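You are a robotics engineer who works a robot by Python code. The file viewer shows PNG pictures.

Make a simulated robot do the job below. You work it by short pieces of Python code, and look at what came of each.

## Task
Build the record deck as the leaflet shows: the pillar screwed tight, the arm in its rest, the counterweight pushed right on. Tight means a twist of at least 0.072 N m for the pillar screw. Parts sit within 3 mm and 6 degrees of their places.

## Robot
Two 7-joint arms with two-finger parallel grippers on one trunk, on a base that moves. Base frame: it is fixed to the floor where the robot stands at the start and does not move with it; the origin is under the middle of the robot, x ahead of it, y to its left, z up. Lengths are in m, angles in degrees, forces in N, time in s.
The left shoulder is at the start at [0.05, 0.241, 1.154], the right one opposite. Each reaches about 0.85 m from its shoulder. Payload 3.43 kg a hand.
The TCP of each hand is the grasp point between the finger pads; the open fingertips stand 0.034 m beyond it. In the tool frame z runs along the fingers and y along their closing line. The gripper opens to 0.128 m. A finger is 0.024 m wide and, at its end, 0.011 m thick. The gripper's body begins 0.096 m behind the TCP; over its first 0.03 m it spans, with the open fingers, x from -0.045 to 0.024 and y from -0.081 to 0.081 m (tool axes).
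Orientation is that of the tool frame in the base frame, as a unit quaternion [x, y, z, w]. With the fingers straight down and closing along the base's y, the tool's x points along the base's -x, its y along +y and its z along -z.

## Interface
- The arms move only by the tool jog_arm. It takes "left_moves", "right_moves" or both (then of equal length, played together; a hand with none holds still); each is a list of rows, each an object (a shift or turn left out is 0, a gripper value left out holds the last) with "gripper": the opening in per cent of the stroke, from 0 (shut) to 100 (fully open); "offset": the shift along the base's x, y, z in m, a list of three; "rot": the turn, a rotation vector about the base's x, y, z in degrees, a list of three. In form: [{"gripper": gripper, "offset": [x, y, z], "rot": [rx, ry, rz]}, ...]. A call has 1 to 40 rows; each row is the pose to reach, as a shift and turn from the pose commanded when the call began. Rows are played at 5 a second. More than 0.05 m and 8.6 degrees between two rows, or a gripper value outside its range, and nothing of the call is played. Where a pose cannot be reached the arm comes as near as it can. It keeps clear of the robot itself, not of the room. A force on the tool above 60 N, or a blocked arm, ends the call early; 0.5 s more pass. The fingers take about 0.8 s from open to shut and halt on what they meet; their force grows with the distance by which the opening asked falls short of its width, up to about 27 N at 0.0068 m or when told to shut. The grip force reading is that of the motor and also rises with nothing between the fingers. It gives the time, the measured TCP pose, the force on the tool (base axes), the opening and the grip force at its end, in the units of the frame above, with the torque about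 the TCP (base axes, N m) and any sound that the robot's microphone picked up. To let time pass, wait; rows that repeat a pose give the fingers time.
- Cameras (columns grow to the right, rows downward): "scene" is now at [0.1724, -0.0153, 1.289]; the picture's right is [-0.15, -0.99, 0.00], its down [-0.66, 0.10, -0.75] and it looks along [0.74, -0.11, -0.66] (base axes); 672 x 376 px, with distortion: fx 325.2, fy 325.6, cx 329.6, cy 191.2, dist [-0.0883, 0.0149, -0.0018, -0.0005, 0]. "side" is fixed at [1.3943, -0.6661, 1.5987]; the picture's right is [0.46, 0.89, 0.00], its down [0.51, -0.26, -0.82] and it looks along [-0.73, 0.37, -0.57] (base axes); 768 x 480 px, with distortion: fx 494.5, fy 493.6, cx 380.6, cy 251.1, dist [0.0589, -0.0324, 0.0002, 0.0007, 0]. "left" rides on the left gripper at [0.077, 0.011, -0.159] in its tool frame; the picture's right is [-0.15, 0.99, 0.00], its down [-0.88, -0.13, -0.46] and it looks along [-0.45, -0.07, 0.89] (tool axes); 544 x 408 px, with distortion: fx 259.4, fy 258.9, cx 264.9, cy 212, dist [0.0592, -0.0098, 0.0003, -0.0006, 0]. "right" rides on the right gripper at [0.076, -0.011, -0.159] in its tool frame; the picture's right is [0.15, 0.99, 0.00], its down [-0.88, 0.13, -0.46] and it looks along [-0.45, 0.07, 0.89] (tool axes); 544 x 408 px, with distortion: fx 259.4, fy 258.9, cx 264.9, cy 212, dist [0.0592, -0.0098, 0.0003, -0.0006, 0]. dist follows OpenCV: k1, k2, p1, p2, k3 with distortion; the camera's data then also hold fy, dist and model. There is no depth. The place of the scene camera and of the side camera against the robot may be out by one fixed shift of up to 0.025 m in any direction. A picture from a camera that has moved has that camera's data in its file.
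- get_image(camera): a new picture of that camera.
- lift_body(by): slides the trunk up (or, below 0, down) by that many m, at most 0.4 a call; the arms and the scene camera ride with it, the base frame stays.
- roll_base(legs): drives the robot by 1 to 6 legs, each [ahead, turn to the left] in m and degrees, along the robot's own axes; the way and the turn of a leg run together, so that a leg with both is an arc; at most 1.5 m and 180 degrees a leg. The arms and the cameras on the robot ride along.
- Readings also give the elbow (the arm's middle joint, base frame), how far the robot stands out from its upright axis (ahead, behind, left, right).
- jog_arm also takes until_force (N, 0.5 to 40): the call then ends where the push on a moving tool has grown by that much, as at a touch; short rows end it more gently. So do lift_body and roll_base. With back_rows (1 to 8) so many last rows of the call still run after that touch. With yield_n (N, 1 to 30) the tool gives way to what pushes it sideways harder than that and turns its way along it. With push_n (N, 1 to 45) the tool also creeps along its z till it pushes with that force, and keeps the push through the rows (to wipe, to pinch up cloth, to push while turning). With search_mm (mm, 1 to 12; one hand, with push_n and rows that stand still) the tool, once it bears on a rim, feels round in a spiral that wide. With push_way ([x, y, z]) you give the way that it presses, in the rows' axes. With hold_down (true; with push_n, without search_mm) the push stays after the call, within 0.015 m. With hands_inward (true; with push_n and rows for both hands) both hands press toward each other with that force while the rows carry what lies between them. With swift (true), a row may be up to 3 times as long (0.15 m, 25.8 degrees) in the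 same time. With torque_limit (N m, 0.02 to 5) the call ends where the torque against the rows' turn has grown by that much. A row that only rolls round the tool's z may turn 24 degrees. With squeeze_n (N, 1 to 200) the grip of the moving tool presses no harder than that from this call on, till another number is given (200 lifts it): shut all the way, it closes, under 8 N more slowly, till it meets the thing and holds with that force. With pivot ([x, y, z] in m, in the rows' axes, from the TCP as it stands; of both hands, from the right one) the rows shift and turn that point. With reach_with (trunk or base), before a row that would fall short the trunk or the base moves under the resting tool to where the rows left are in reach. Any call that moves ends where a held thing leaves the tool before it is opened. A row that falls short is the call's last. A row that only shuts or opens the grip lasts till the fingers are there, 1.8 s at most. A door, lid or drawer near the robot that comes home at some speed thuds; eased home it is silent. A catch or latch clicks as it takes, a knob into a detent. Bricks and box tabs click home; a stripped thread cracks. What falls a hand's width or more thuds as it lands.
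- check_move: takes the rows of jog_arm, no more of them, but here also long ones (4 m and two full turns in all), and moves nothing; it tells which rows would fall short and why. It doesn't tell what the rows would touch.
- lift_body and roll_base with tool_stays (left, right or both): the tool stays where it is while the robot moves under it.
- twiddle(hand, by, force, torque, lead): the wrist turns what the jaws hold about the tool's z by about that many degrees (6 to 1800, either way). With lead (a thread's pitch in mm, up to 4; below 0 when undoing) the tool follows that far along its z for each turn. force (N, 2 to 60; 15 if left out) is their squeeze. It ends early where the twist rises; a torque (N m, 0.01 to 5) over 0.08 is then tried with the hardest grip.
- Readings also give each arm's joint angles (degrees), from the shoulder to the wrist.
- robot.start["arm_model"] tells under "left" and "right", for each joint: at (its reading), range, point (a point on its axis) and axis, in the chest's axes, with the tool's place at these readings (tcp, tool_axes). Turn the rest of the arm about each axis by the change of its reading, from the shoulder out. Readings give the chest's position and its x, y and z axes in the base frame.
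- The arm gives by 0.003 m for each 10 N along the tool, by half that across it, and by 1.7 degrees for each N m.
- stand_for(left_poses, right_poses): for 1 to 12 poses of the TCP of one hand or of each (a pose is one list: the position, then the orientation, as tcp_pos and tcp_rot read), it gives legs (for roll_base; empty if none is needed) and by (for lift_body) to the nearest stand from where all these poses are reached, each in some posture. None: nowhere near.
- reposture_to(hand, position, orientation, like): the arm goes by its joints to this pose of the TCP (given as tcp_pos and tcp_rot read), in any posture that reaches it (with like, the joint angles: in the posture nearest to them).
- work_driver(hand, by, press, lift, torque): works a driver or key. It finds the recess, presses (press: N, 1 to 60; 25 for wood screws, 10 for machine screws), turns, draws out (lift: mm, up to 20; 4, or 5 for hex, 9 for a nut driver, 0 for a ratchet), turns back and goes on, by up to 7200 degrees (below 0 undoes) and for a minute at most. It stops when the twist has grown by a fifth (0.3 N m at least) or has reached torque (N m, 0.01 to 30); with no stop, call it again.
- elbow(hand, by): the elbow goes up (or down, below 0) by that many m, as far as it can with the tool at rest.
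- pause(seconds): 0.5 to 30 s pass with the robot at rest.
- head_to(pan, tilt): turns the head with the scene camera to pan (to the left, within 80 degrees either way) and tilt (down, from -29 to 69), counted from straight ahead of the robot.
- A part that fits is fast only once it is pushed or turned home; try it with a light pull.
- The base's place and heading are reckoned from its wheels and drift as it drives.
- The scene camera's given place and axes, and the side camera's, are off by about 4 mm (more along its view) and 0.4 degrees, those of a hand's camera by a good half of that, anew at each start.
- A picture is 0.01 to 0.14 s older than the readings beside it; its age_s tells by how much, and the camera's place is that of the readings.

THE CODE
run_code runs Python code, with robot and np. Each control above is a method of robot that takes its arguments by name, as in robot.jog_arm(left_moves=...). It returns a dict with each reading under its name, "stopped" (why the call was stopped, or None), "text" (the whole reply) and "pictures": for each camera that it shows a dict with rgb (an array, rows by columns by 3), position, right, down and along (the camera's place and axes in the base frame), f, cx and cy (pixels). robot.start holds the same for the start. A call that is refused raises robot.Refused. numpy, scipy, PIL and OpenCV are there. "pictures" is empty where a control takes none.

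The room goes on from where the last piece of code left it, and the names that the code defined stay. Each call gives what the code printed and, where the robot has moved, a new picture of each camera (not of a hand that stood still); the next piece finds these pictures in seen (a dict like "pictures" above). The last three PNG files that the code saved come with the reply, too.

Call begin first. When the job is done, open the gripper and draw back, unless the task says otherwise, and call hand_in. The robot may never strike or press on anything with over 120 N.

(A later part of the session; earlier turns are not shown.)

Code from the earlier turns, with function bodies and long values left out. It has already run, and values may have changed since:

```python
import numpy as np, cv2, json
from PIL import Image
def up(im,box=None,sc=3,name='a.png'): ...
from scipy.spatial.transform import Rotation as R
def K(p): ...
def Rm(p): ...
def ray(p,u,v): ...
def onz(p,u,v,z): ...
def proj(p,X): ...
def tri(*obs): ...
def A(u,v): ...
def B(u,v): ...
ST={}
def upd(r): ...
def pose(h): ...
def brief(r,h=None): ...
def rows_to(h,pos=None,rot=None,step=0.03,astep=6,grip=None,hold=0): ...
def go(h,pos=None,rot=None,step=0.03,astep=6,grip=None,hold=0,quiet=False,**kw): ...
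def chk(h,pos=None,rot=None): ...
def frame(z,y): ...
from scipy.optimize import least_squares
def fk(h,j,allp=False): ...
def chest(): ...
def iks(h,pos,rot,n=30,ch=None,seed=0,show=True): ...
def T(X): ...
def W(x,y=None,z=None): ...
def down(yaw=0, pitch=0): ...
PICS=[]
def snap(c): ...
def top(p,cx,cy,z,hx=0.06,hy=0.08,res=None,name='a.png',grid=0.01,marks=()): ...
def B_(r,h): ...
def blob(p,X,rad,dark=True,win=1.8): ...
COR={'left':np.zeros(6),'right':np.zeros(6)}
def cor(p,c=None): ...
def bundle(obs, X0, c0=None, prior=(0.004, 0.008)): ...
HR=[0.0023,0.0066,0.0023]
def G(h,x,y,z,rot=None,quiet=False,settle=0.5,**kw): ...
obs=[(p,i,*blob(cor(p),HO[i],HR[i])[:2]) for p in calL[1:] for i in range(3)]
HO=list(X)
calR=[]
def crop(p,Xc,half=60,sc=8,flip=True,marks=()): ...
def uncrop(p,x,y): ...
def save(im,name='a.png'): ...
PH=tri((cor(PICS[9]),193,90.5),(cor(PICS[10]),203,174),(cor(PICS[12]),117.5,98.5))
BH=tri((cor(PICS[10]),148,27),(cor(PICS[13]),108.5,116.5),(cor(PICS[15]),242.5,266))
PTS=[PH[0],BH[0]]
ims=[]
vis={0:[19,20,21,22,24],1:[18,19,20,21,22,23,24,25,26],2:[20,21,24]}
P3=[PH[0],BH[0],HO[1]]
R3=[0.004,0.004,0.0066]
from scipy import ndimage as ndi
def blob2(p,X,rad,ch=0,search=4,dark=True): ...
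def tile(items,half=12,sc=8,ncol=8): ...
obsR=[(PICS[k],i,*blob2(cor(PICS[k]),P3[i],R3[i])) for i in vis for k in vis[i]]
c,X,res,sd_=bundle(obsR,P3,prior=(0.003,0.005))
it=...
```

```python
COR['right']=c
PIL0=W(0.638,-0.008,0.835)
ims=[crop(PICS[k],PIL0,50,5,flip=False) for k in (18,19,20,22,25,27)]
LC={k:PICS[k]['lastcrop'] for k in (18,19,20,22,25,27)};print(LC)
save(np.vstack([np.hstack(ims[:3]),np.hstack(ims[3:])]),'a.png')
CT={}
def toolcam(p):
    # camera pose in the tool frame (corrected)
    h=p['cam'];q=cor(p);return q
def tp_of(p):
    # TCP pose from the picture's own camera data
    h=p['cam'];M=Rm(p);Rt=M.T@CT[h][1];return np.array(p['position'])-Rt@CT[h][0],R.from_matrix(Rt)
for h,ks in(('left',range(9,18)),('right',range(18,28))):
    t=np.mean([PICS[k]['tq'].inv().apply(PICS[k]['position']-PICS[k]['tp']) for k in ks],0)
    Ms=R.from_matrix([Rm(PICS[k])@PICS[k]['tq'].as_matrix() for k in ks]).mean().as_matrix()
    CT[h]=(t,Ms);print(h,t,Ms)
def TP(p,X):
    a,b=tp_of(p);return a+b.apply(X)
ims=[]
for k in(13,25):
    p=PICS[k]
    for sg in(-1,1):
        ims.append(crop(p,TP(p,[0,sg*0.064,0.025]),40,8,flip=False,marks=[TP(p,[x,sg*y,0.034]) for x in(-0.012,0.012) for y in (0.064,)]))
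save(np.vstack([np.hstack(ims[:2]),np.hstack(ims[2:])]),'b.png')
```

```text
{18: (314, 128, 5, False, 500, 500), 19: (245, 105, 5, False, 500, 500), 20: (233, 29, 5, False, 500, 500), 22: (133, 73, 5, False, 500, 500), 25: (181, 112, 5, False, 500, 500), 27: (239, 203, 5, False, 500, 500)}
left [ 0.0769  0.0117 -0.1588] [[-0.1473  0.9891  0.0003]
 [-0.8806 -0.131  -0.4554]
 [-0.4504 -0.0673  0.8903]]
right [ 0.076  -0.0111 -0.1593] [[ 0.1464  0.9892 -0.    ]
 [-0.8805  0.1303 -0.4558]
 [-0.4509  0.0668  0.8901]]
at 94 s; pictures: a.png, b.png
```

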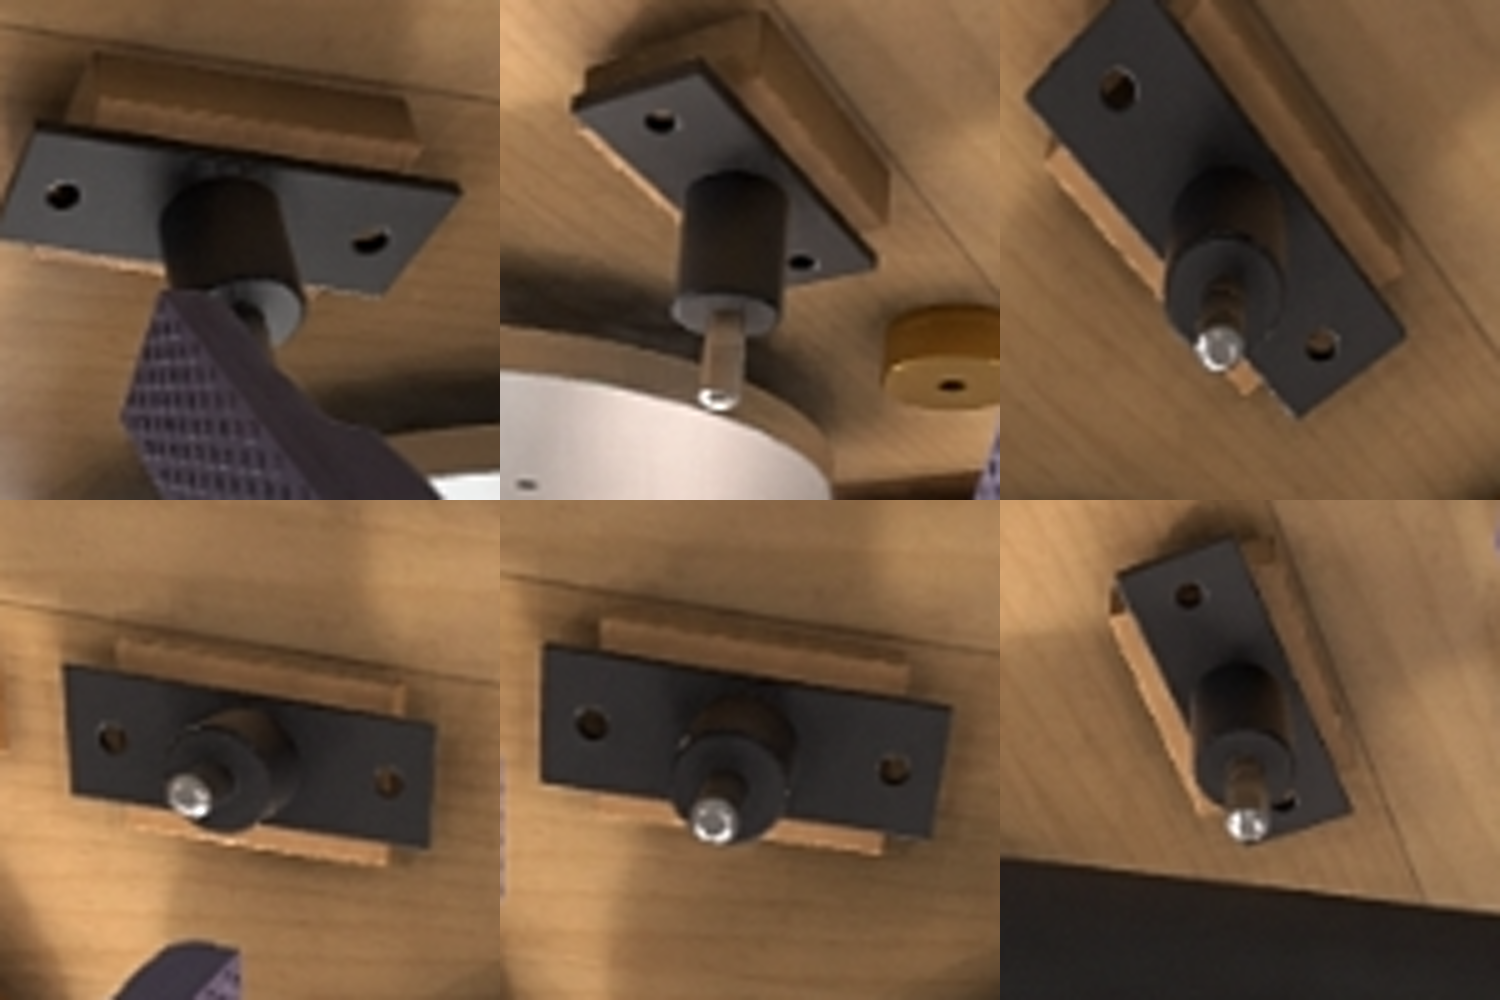

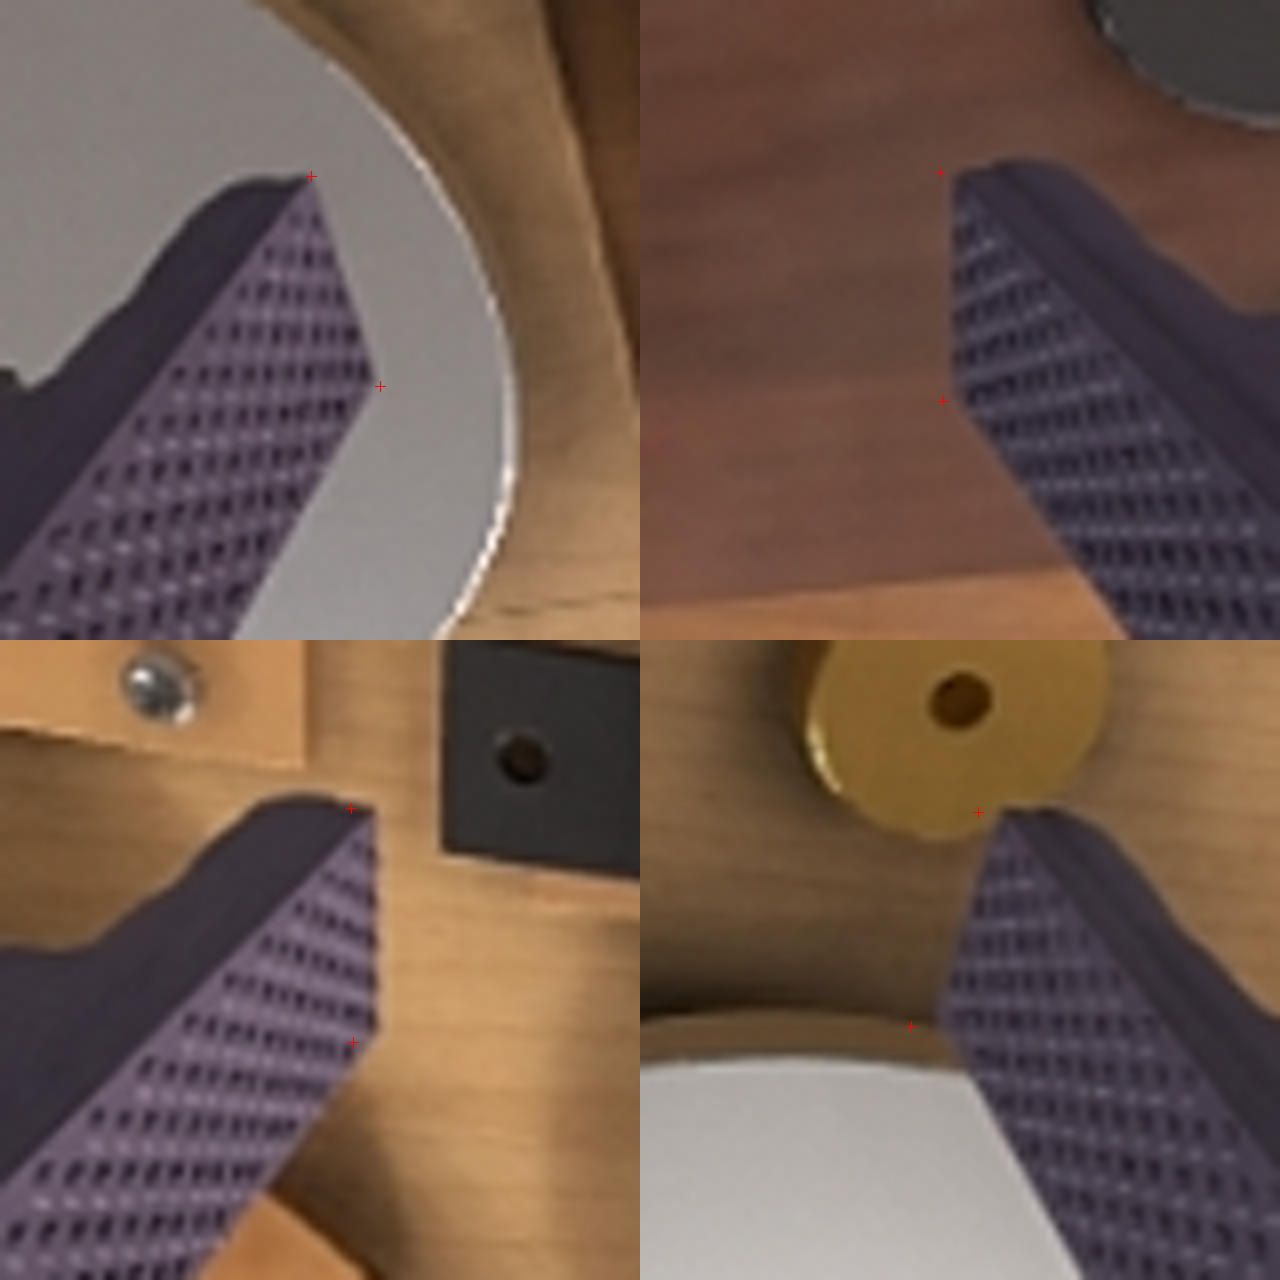

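```python
FT={}
for h,k,dd in(('left',13,[(-0.5,0),(0,0),(1.4,-0.4),(1.8,0)]),('right',25,[(3.1,-1.1),(3,-0.3),(3.4,-0.5),(3.1,-0.7)])):
    p=PICS[k];pts=[TP(p,[x,sg*0.064,0.034]) for sg in(-1,1) for x in(-0.012,0.012)]
    FT[h]=[(p,X_,proj(cor(p),X_)+d) for X_,d in zip(pts,dd)]
def bundle2(obs,X0,ft,prior=(0.003,0.005),sig=0.6):
    def f(x):
        c=x[:6];X=x[6:].reshape(-1,3)
        return np.r_[np.concatenate([proj(cor(p,c),X[i])-[u,v] for p,i,u,v in obs])/sig,np.concatenate([proj(cor(p,c),X_)-uv for p,X_,uv in ft])/0.4,c[:3]/prior[0],c[3:]/prior[1]]
    s_=least_squares(f,np.r_[np.zeros(6),np.ravel(X0)],x_scale=0.001)
    return s_.x[:6],s_.x[6:].reshape(-1,3),s_.fun[:-14].reshape(-1,2)*sig,s_.fun[-14:-6]*0.4
c,X,res,fr=bundle2(obsR,P3,FT['right']);print(c[:3]*1000,np.degrees(c[3:]),[T(x) for x in X],res.std(),fr);cR=c
c,X,res,fr=bundle2(obs,HO,FT['left']);print(c[:3]*1000,np.degrees(c[3:]),[T(x) for x in X],res.std(),fr);cL=c
COR['right']=cR;COR['left']=cL;HO=list(X)
def U(k,x,y):
    u0,v0,sc,_,_,_=LC[k];x%=500;y%=500;return (cor(PICS[k]),u0+(x+.5)/sc-.5,v0+(y+.5)/sc-.5)
for nm,o in dict(holeR=[U(18,63,196),U(19,660,121),U(20,1118,88),U(22,113,740),U(25,592,724),U(27,1189,595)],
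   holeL=[U(18,370,240),U(19,802,262),U(20,1321,344),U(22,388,782),U(25,894,770)],
   pin=[U(19,717,400),U(20,1219,350),U(22,189,796),U(25,713,822),U(27,1247,826)],
   coltop=[U(19,726,313),U(20,1224,292),U(22,218,779),U(25,729,788),U(27,1244,770)],
   c1=[U(18,38,128),U(19,700,72),U(22,66,665),U(25,545,644),U(27,1236,542)],
   c2=[U(18,460,190),U(19,877,266),U(20,1406,334),U(22,436,724),U(25,951,707),U(27,1352,810)],
   c3=[U(18,388,294),U(20,1300,417),U(22,430,848),U(25,931,837)]).items():
    X_,e=tri(*o);print(nm,T(X_),e)
```

```text
[-0.1414 -2.0999  1.308 ] [ 0.2905 -0.4276 -0.0938] [array([0.7817, 0.1025, 0.8387]), array([0.6379, 0.1013, 0.8224]), array([0.7703, 0.319 , 0.8421])] 0.5363477950058774 [-0.1818  0.5755  0.0873 -0.2862 -0.6083 -0.2784 -0.1643 -0.1128]
[ 0.7289 -1.0998 -1.7087] [ 0.0351 -0.0808 -0.2293] [array([0.7705, 0.3448, 0.8455]), array([0.7692, 0.315 , 0.8452]), array([0.7678, 0.2853, 0.8455])] 0.538209258290105 [ 0.4979  0.143  -0.0202 -0.0144 -0.6657  0.343  -1.0186 -0.195 ]
holeR [ 0.6424 -0.0425  0.8242] [0.0008, 0.0011, 0.0015, 0.0006, 0.0009, 0.0019]
holeL [0.6425 0.0176 0.8246] [0.0013, 0.0007, 0.0011, 0.0004, 0.0007]
pin [ 0.6423 -0.0128  0.8684] [0.001, 0.0016, 0.0001, 0.0007, 0.0022]
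coltop [ 0.6421 -0.0126  0.8499] [0.001, 0.0012, 0.0002, 0.0008, 0.0022]
c1 [ 0.6282 -0.0518  0.8238] [0.001, 0.0014, 0.0008, 0.0009, 0.0011]
c2 [0.6282 0.0268 0.8234] [0.0007, 0.0014, 0.0019, 0.0006, 0.0006, 0.0031]
c3 [0.6556 0.0277 0.8239] [0.0007, 0.0011, 0.0006, 0.0006]
at 94 s; pictures: none, as the robot has not moved
```

```python
G('right',0.55,-0.28,1.03,down(0))
G('left',0.6423,0.15,1.0,down(0),quiet=True)
G('left',0.6423,-0.0126,0.93,down(0),grip=45)
p=snap('left');top(cor(p),0.642,-0.0126,0.824,0.04,0.06,name='a.png',marks=[(0.6424,-0.0425),(0.6425,0.0176)])
print(ST['left_joint angles'])
```

```text
right t 97.0 T [ 0.5488 -0.2803  1.0297] z [ 0.0036  0.0026 -1.    ] y [-0.007   1.      0.0026] F [0.4 0.3 0.1] Tq [ 0.01  0.01 -0.01] w 0.1278 gf 0.0
left t 102.1 T [ 0.6421 -0.0105  0.9297] z [ 0.  0. -1.] y [-0.0028  1.      0.    ] F [ 0.9 -0.5  0.2] Tq [-0.01 -0.01  0.  ] w 0.0579 gf 0.0
[100.9, -7.4, -109.3, 75.2, 106.3, -73.2, 78.5]
at 102 s; pictures: scene, right, left, side, a.png
```

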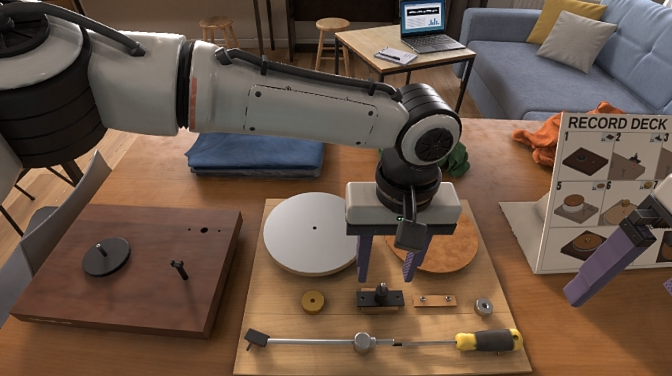

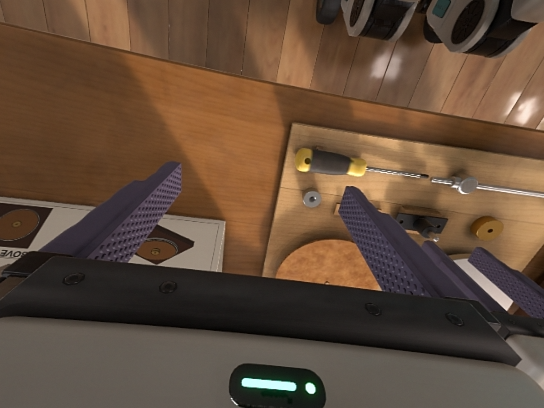

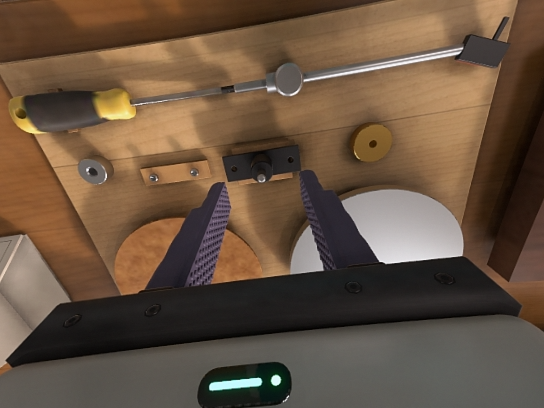

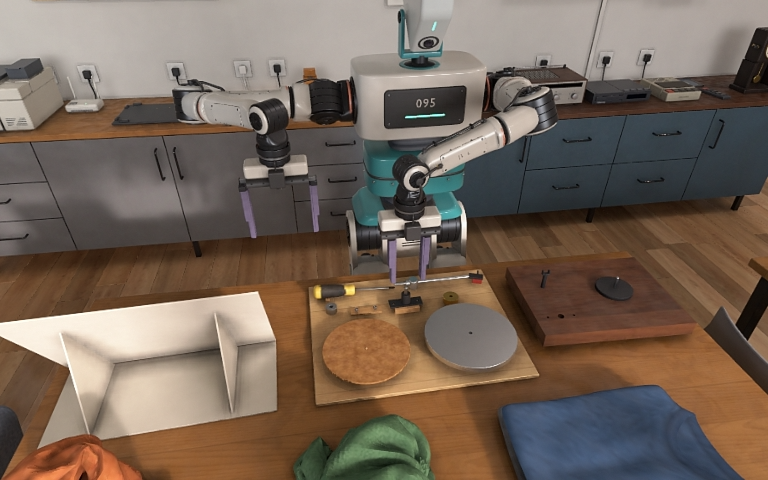

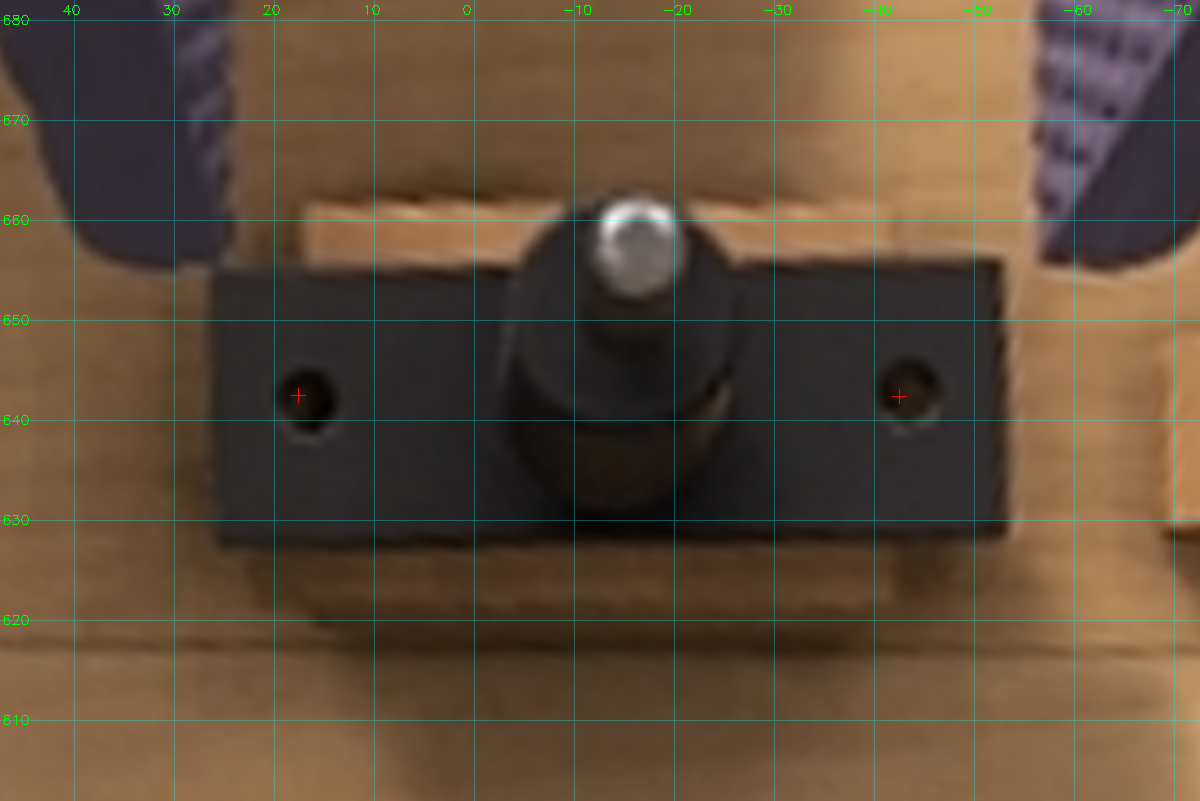

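```python
def F(h,x,y,z,rot=None,tol=0.0004,n=3,quiet=False,**kw):
    r=G(h,x,y,z,rot,quiet=True,**kw)
    if r.get('stopped'): B_(r,h);return r
    for i in range(n):
        p,q=pose(h);e=np.linalg.norm(p-W(x,y,z));ea=0 if rot is None else np.degrees((rot*q.inv()).magnitude())
        if e<tol and ea<0.2:break
        r=go(h,W(x,y,z),rot,quiet=True,hold=1);upd(robot.pause(seconds=0.5))
    if not quiet: show(h)
    return r
def show(h):
    p,q=pose(h);M=q.as_matrix()
    print(h,'t',ST['time_s'],'T',T(p),'z',T(M[:,2]),'y',T(M[:,1]),'F',np.round(T(ST[h+'_force']),1),'Tq',np.round(T(ST[h+'_torque']),2),'w',ST[h+'_grip_width'],'gf',ST[h+'_gripper_force'])
def grip(h,g,n=4,**kw):
    r=robot.jog_arm(**{h+'_moves':[{'gripper':g}]*n},**kw);B_(r,h);return r
def rel(h,d,n=1,hold=0,rot=None,grip=None,quiet=False,**kw):
    d=W(*d);rv=np.zeros(3) if rot is None else W(*rot)
    rows=[{'offset':list(map(float,d*(i+1)/n)),'rot':list(map(float,rv*(i+1)/n))} for i in range(n)];rows+=[dict(rows[-1]) for _ in range(hold)]
    if grip is not None:
        for x in rows:x['gripper']=grip
    r=robot.jog_arm(**{h+'_moves':rows},**kw);upd(r)
    if not quiet or r.get('stopped'):B_(r,h)
    return r
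F('left',0.6423,-0.0134,0.895,down(0),grip=32)
F('left',0.6423,-0.0134,0.863,down(0),step=0.01)
p=snap('left');top(cor(p),0.642,-0.0126,0.824,0.04,0.06,name='a.png')
grip('left',0,6)
p=snap('left');top(cor(p),0.642,-0.0126,0.824,0.04,0.06,name='b.png')
```

```text
left t 106.7 T [ 0.6413 -0.0134  0.8951] z [ 0.0017  0.0023 -1.    ] y [-0.0028  1.      0.0023] F [-0.1  0.5 -0.4] Tq [ 0.02 -0.   -0.01] w 0.0408 gf 0.0
left t 111.5 T [ 0.6408 -0.0142  0.8653] z [ 0.002   0.0003 -1.    ] y [0.0051 1.     0.0003] F [ 0.9 -0.1 -0.2] Tq [ 0.01  0.03 -0.01] w 0.0408 gf 0.0
left t 113.3 T [ 0.642  -0.0136  0.8629] z [ 0.002   0.0003 -1.    ] y [0.0051 1.     0.0003] F [-0.4  1.3 -0.2] Tq [ 0.07 -0.01  0.01] w 0.021 gf 27.2
  > left joints allow a turn about the tool's z of: [250.0, -90.0]
at 113 s; pictures: scene, left, side, a.png, b.png
```

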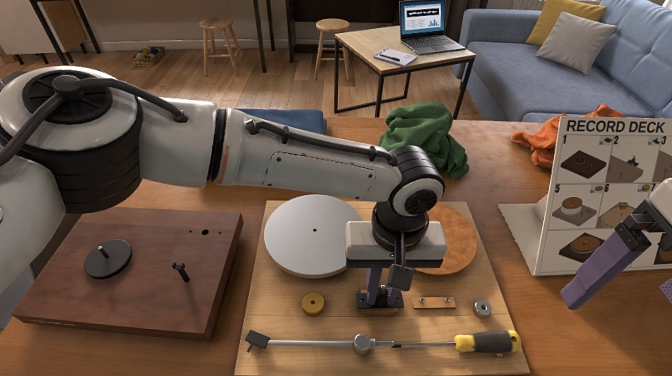

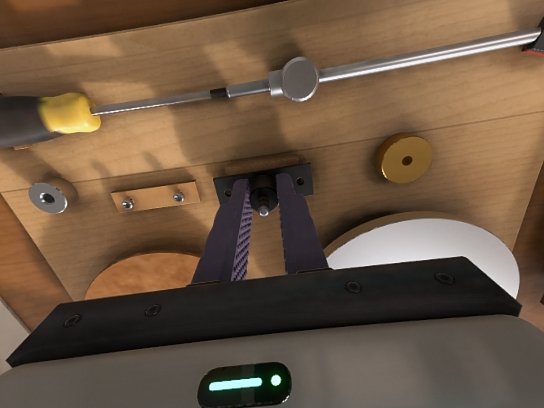

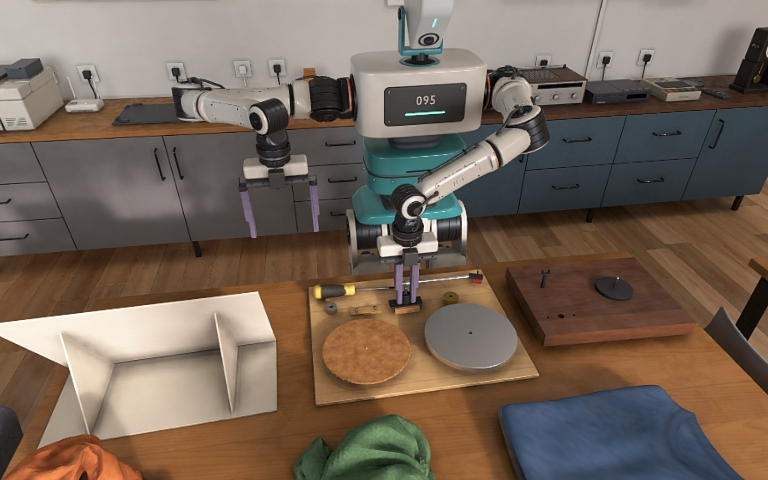

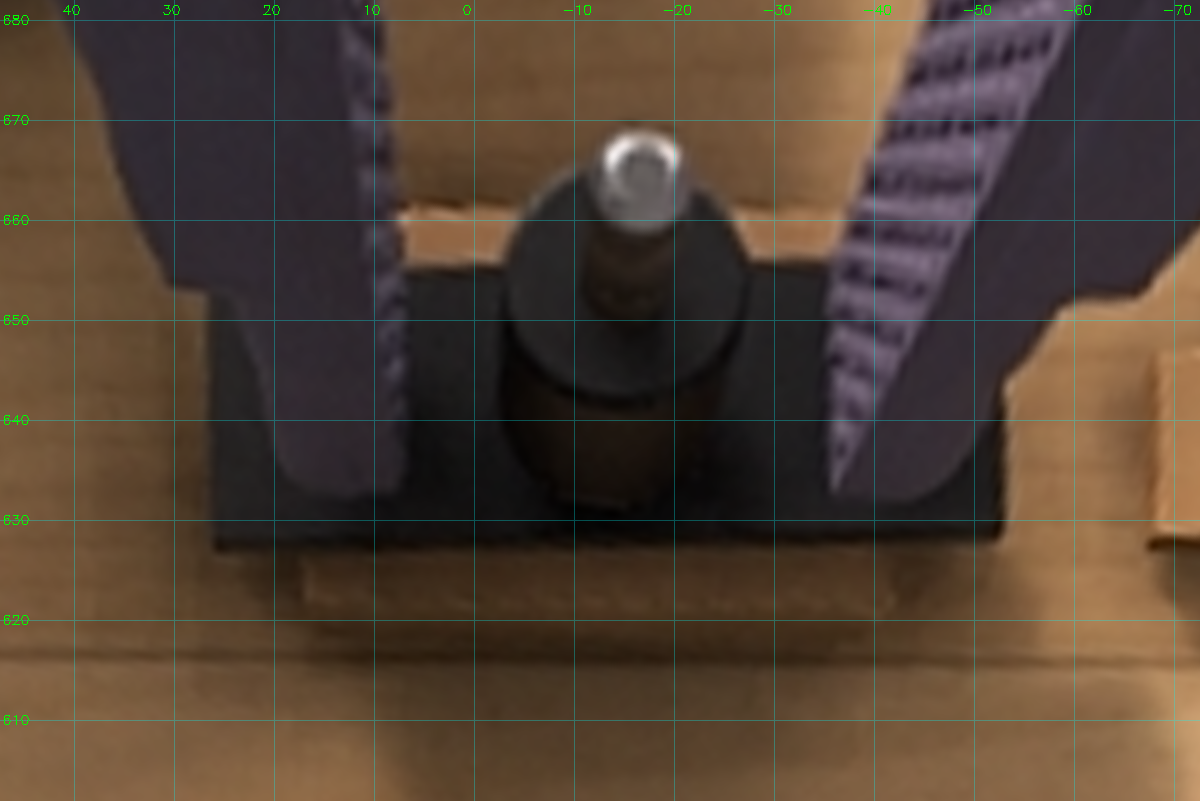

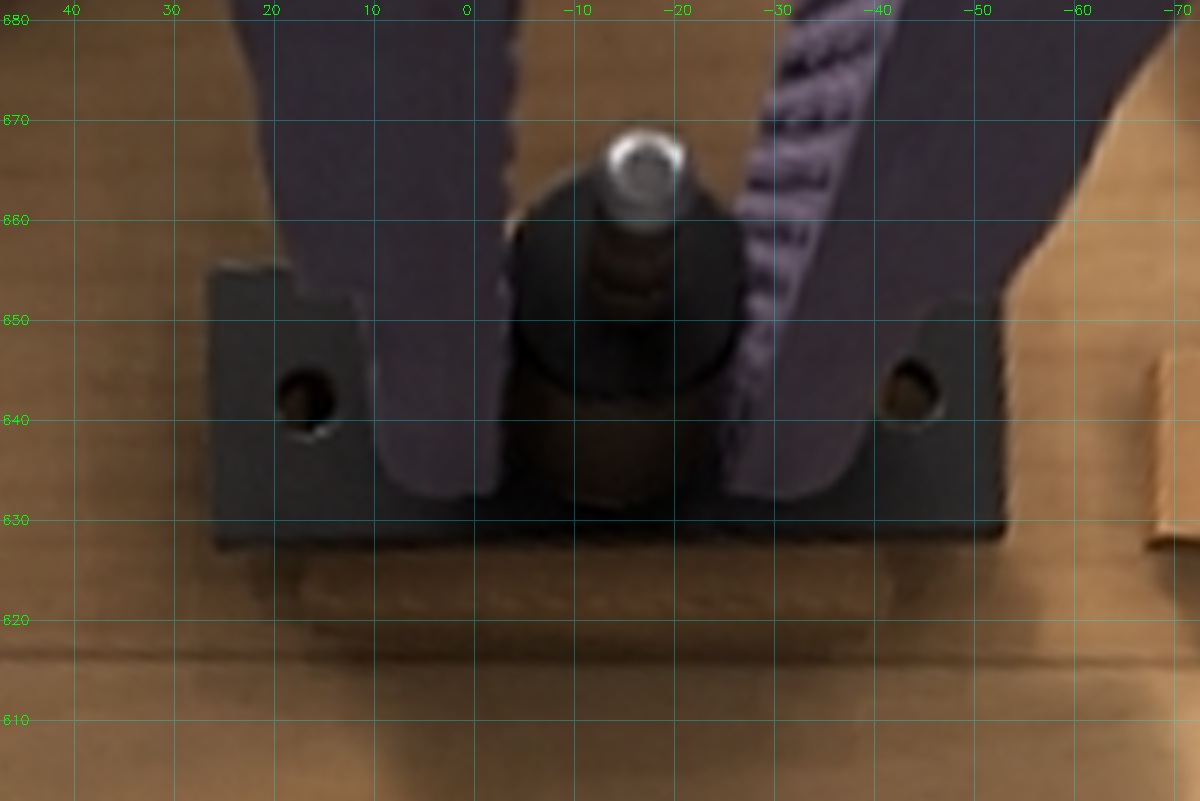

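```python
pg=p;print(T(tp_of(pg)[0]))
rel('left',(0,0,0.02),n=4)
rel('left',(0,0,0.07),n=4)
for i in range(6):
    upd(robot.pause(seconds=0.5));show('left');print(ST['chest position'])
p=snap('left');z=T(tp_of(p)[0]);print(z)
top(cor(p),0.642,-0.0126,0.824+z[2]-0.8629,0.04,0.06,name='a.png')
q=snap('right');q=snap('side');up(q['rgb'],(370,230,450,320),10,'b.png')
```

```text
[ 0.6423 -0.0136  0.8646]
left t 114.7 T [ 0.6409 -0.0159  0.8858] z [ 0.002   0.0003 -1.    ] y [0.0051 1.     0.0003] F [ 0.2 -0.5 -0.7] Tq [ 0.01  0.01 -0.01] w 0.021 gf 27.3
  > left joints allow a turn about the tool's z of: [250.0, -100.0]
left t 116.0 T [ 0.6417 -0.0138  0.953 ] z [ 0.  0. -1.] y [0.0051 1.     0.    ] F [ 0.1 -0.3  0. ] Tq [ 0.02 -0.   -0.02] w 0.021 gf 26.9
  > left joints allow a turn about the tool's z of: [250.0, -100.0]
left t 116.5 T [ 0.6418 -0.014   0.9525] z [ 0.  0. -1.] y [0.0051 1.     0.    ] F [ 0.6  0.1 -0.7] Tq [0.   0.03 0.01] w 0.021 gf 27.1
[0.2296, 0.0168, 1.2051]
left t 117.0 T [ 0.6417 -0.014   0.9525] z [ 0.  0. -1.] y [0.0051 1.     0.    ] F [ 0.9 -0.5  0.1] Tq [-0.01 -0.03  0.03] w 0.021 gf 27.5
[0.2296, 0.0168, 1.2051]
left t 117.5 T [ 0.6417 -0.014   0.9525] z [ 0.  0. -1.] y [0.0051 1.     0.    ] F [-0.2 -0.7 -0.5] Tq [ 0.   -0.01  0.  ] w 0.021 gf 27.1
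[0.2296, 0.0168, 1.2051]
left t 118.0 T [ 0.6417 -0.014   0.9525] z [ 0.  0. -1.] y [0.0051 1.     0.    ] F [-0.3  0.4 -0.5] Tq [ 0.   -0.04 -0.03] w 0.021 gf 27.5
[0.2296, 0.0168, 1.2051]
left t 118.5 T [ 0.6417 -0.014   0.9525] z [ 0.  0. -1.] y [0.0051 1.     0.    ] F [-0.4  0.6  0.2] Tq [-0.02 -0.01  0.03] w 0.021 gf 27.3
[0.2296, 0.0168, 1.2051]
left t 119.0 T [ 0.6417 -0.014   0.9525] z [ 0.  0. -1.] y [0.0051 1.     0.    ] F [ 0.4 -0.2 -0.8] Tq [-0.01 -0.    0.  ] w 0.021 gf 27.2
[0.2296, 0.0168, 1.2051]
[ 0.642  -0.0133  0.9532]
at 119 s; pictures: scene, left, side, a.png, b.png
```

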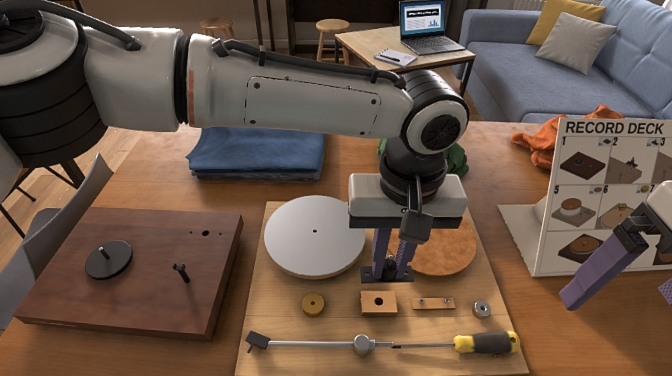

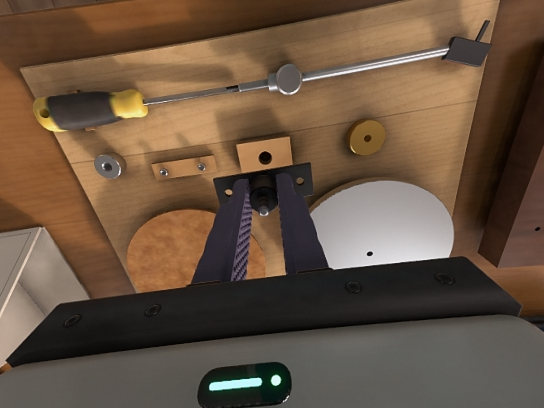

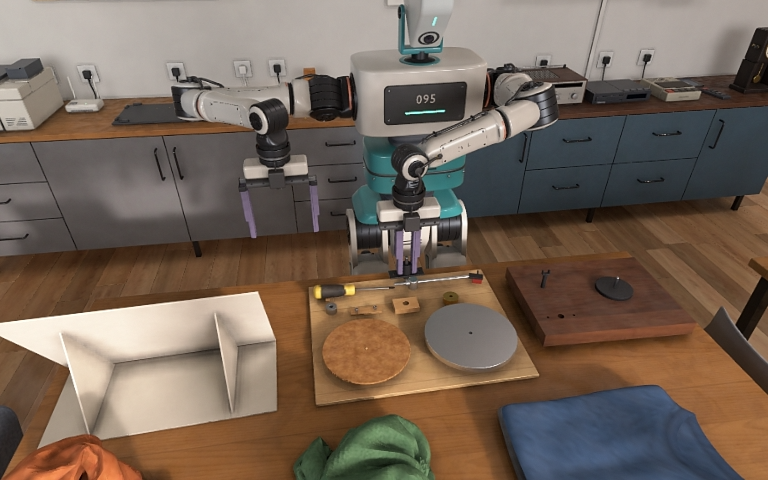

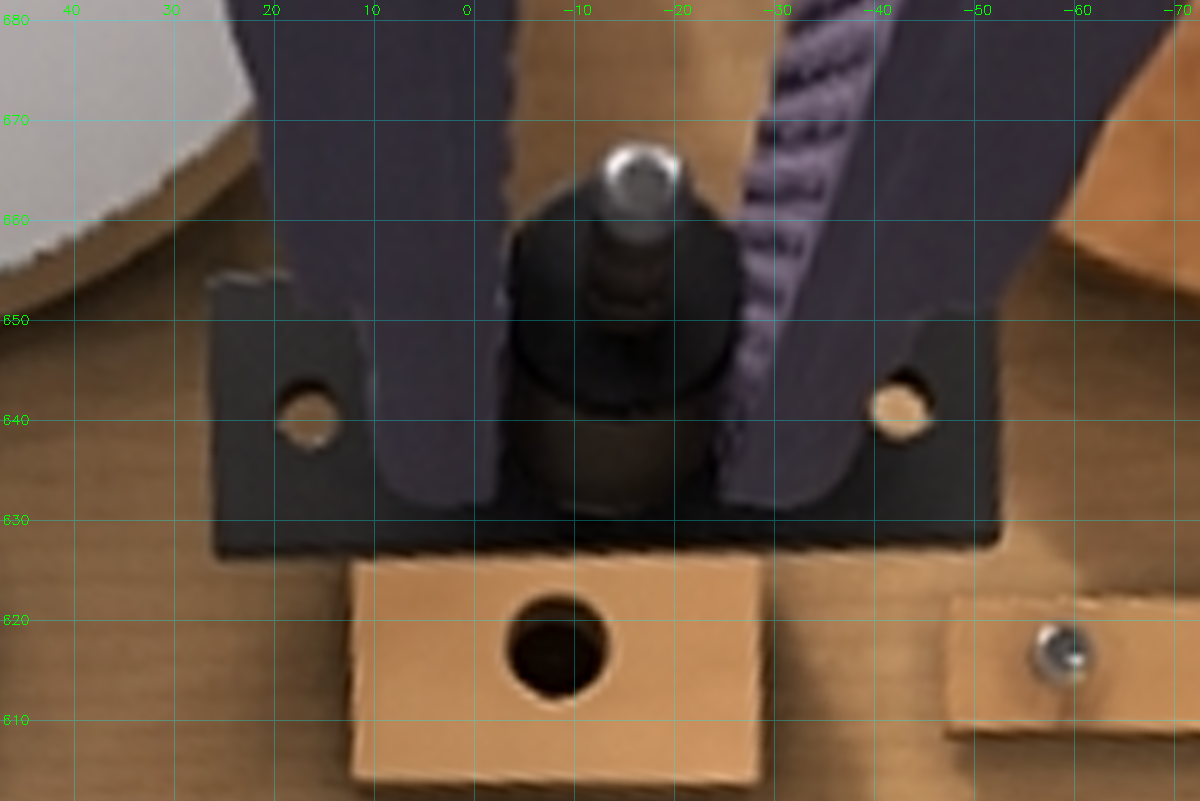

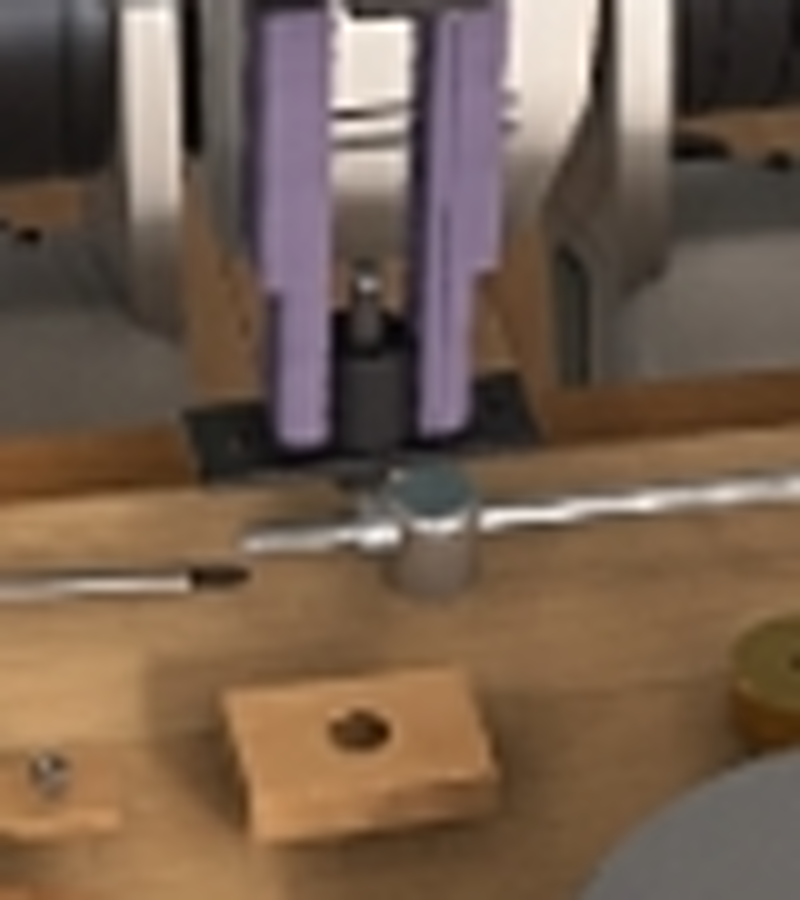

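```python
for p in PICS[-8:]:
    if p['cam']=='left':print(p['id'],p['tq'].inv().apply(p['position']-p['tp']))
G('left',0.70,0.20,0.97,down(-2),quiet=True)
G('left',0.7692,0.315,0.965,down(-3.8),settle=1.5)
p=snap('left');tpp,tq=tp_of(p);print(T(tpp),T(tq.as_matrix()[:,1]),p['tq'].inv().apply(p['position']-p['tp']))
hs=[T(onz(cor(p),*blob2(cor(p),HO[i],HR[i]),0.8453)) for i in range(3)];print(hs)
top(cor(p),0.769,0.315,0.8453,0.04,0.06,name='a.png',marks=hs)
top(cor(p),0.769,0.315,T(tpp)[2]-0.0400,0.04,0.06,name='b.png',marks=hs)
```

```text
28 [ 0.0769  0.0107 -0.1593]
29 [ 0.0753  0.0119 -0.1581]
30 [ 0.0764  0.0115 -0.1606]
31 [ 0.077   0.0123 -0.1593]
left t 124.5 T [0.7695 0.312  0.9655] z [ 0.0052  0.0067 -1.    ] y [0.0662 0.9978 0.007 ] F [ 0.7 -0.5 -1.2] Tq [-0.01  0.02 -0.01] w 0.021 gf 27.0
[0.7701 0.3117 0.9654] [0.0654 0.9978 0.007 ] [ 0.0764  0.0113 -0.1587]
[array([0.7712, 0.345 , 0.8453]), array([0.7698, 0.3152, 0.8453]), array([0.7686, 0.2855, 0.8453])]
at 124 s; pictures: scene, left, side, a.png, b.png
```

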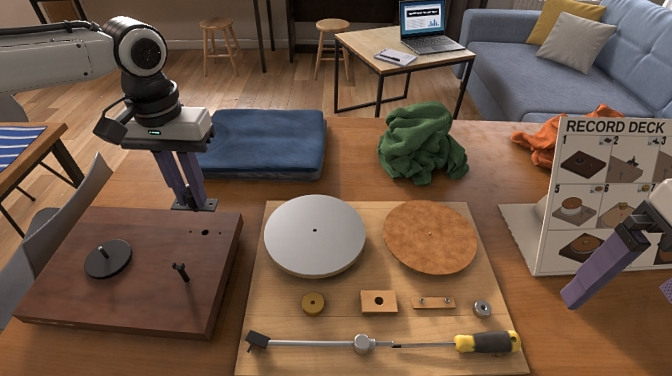

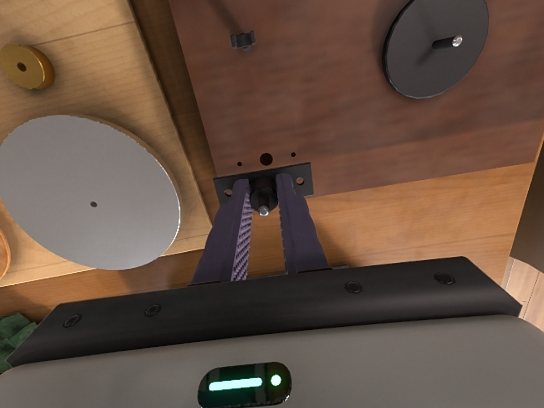

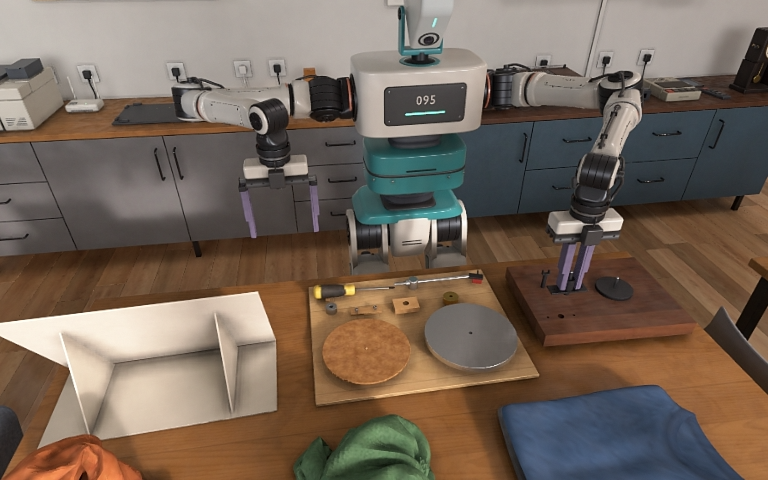

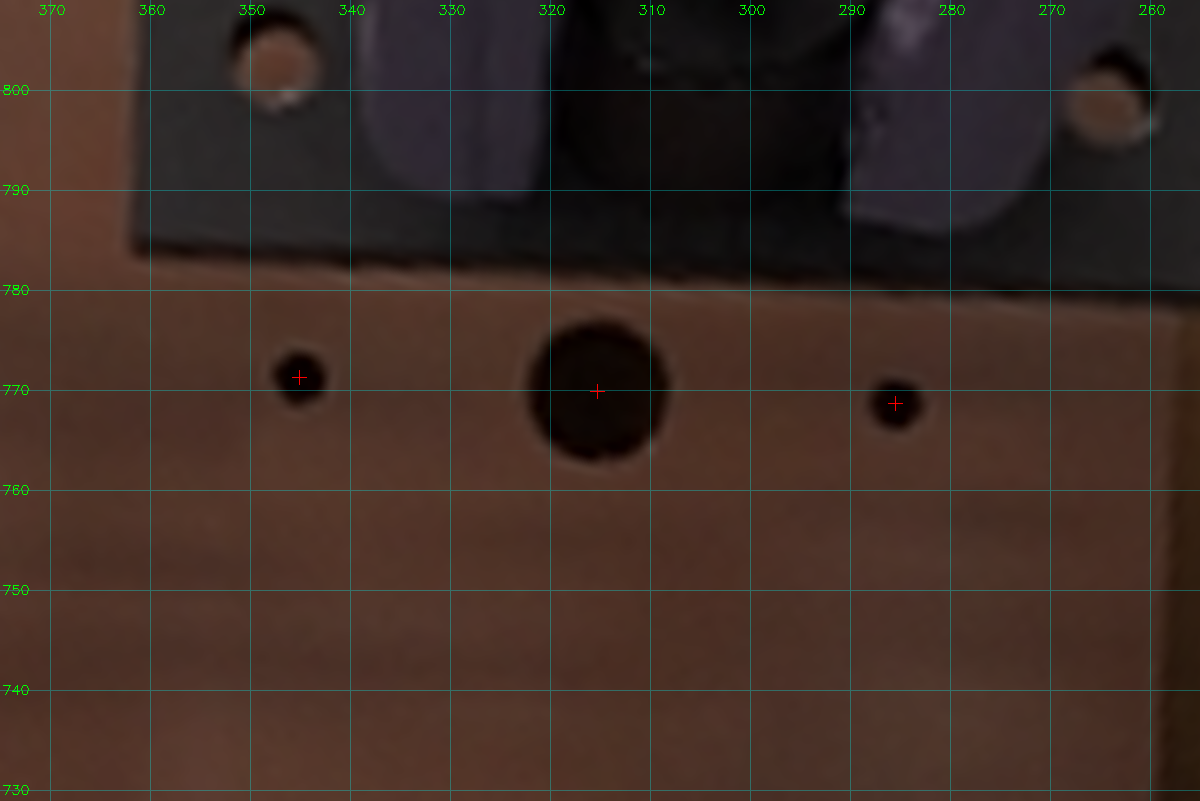

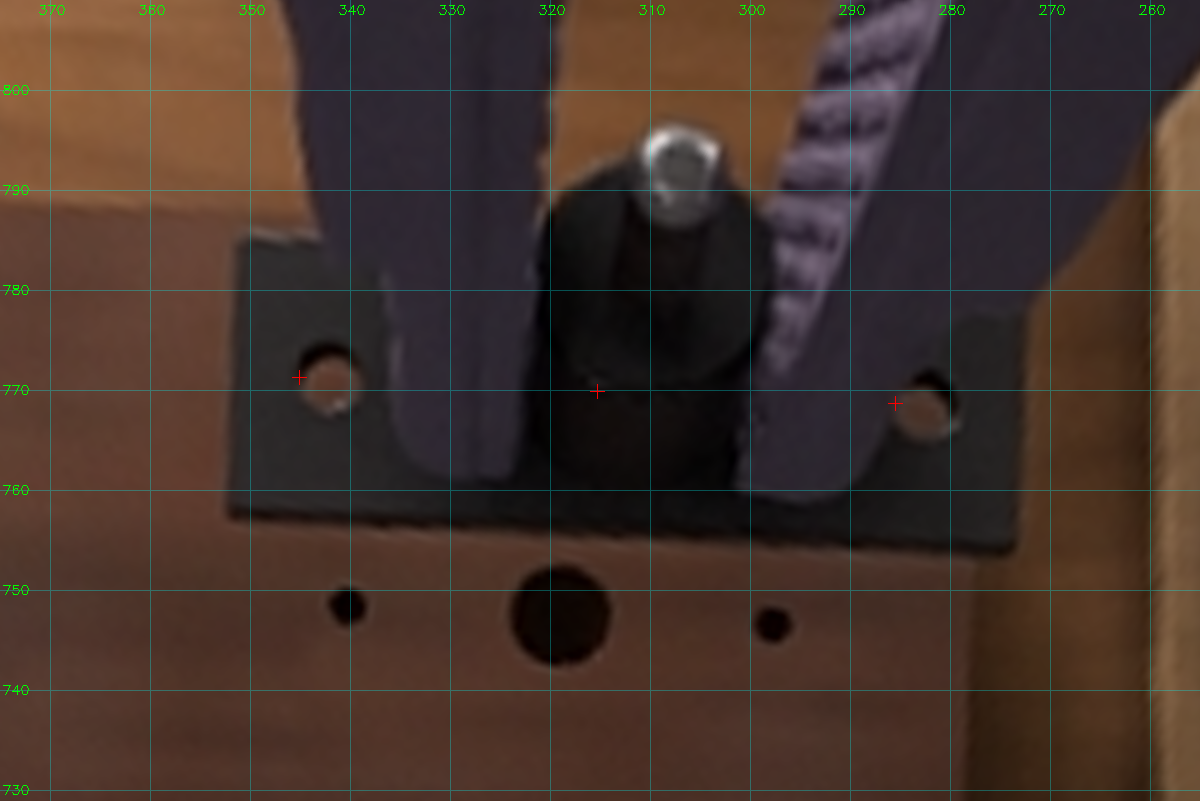

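```python
CT['left']=(np.array([0.0767,0.0113,-0.1592]),CT['left'][1])
def cp(h):
    p=robot.get_image(camera=h)['pictures'][h];p['cam']=h
    a,b=tp_of(p);ST[h+'_tcp_pos']=list(a);ST[h+'_tcp_rot']=list(b.as_quat());return a,b
def F(h,x,y,z,rot=None,tol=0.0004,n=3,quiet=False,settle=0.6,**kw):
    cp(h)
    r=G(h,x,y,z,rot,quiet=True,settle=settle,**kw)
    if r.get('stopped'): B_(r,h);return r
    for i in range(n):
        p,q=cp(h);e=np.linalg.norm(p-W(x,y,z));ea=0 if rot is None else np.degrees((rot*q.inv()).magnitude())
        if not quiet: print('   err mm',np.round(T(p-W(x,y,z))*1000,1),'deg %.2f'%ea)
        if e<tol and ea<0.25:break
        r=go(h,W(x,y,z),rot,quiet=True,hold=1);upd(robot.pause(seconds=settle))
    cp(h)
    if not quiet: show(h)
    return r
F('left',0.7700,0.3149,0.915,down(-3.65),step=0.015)
```

```text
err mm [0.2 0.9 0.3] deg 0.26
   err mm [0.2 0.9 0.4] deg 0.26
   err mm [-0.3  1.1 -0.4] deg 0.65
left t 129.5 T [0.7686 0.3151 0.9141] z [ 0.0066 -0.0041 -1.    ] y [ 0.0663  0.9978 -0.0037] F [-0.1 -0.3 -0.5] Tq [ 0.01  0.   -0.01] w 0.021 gf 26.9
at 130 s; pictures: scene, left, side
```

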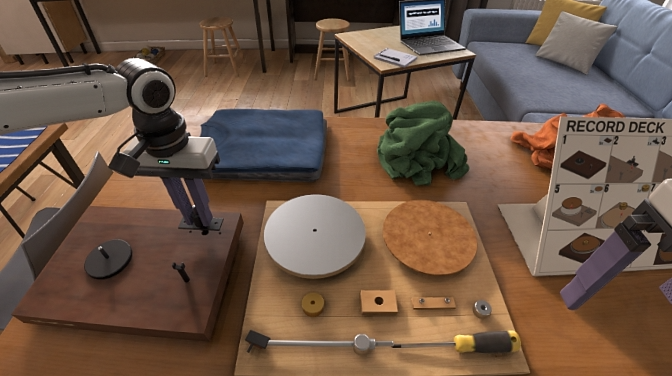

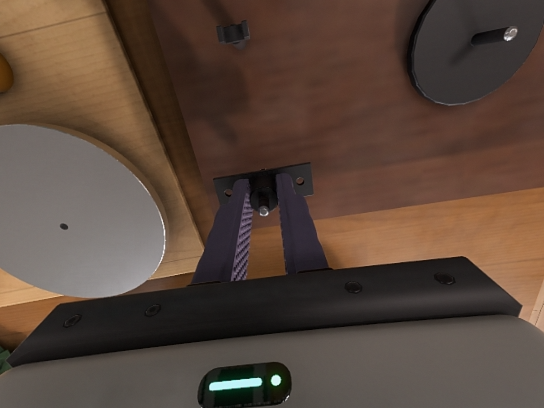

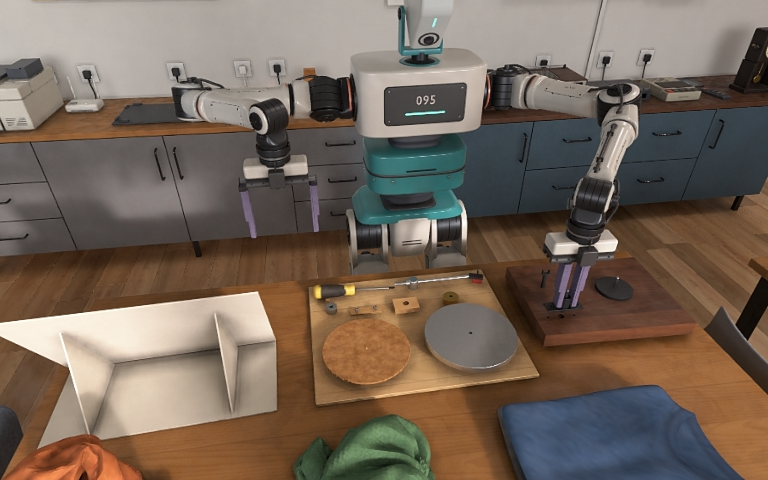

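```python
r=rel('left',(0.0006,0.0002,-0.030),n=15,until_force=4)
cp('left');show('left')
p=snap('left');tpp,tq=tp_of(p);top(cor(p),0.769,0.315,T(tpp)[2]-0.0400,0.04,0.06,name='b.png',marks=hs)
```

```text
left t 133.2 T [0.769  0.3147 0.8882] z [ 0.0062 -0.0013 -1.    ] y [ 0.0663  0.9978 -0.0008] F [ 1.3 -0.4  0.4] Tq [0.04 0.02 0.01] w 0.021 gf 27.5
STOPPED stopped in row 15 (left hand): the force on the tool changed by as much as was asked; the commanded pose now lies on the row's line, as far along as the tool got
  > left joints allow a turn about the tool's z of: [200.0, -140.0]
  > stopped in row 15 (left hand): the force on the tool changed by as much as was asked; the commanded pose now lies on the row's line, as far along as the tool got
left t 133.2 T [0.7695 0.316  0.8885] z [ 0.0055 -0.0013 -1.    ] y [ 0.0659  0.9978 -0.001 ] F [ 1.3 -0.4  0.4] Tq [0.04 0.02 0.01] w 0.021 gf 27.5
at 133 s; pictures: scene, left, side, b.png
```

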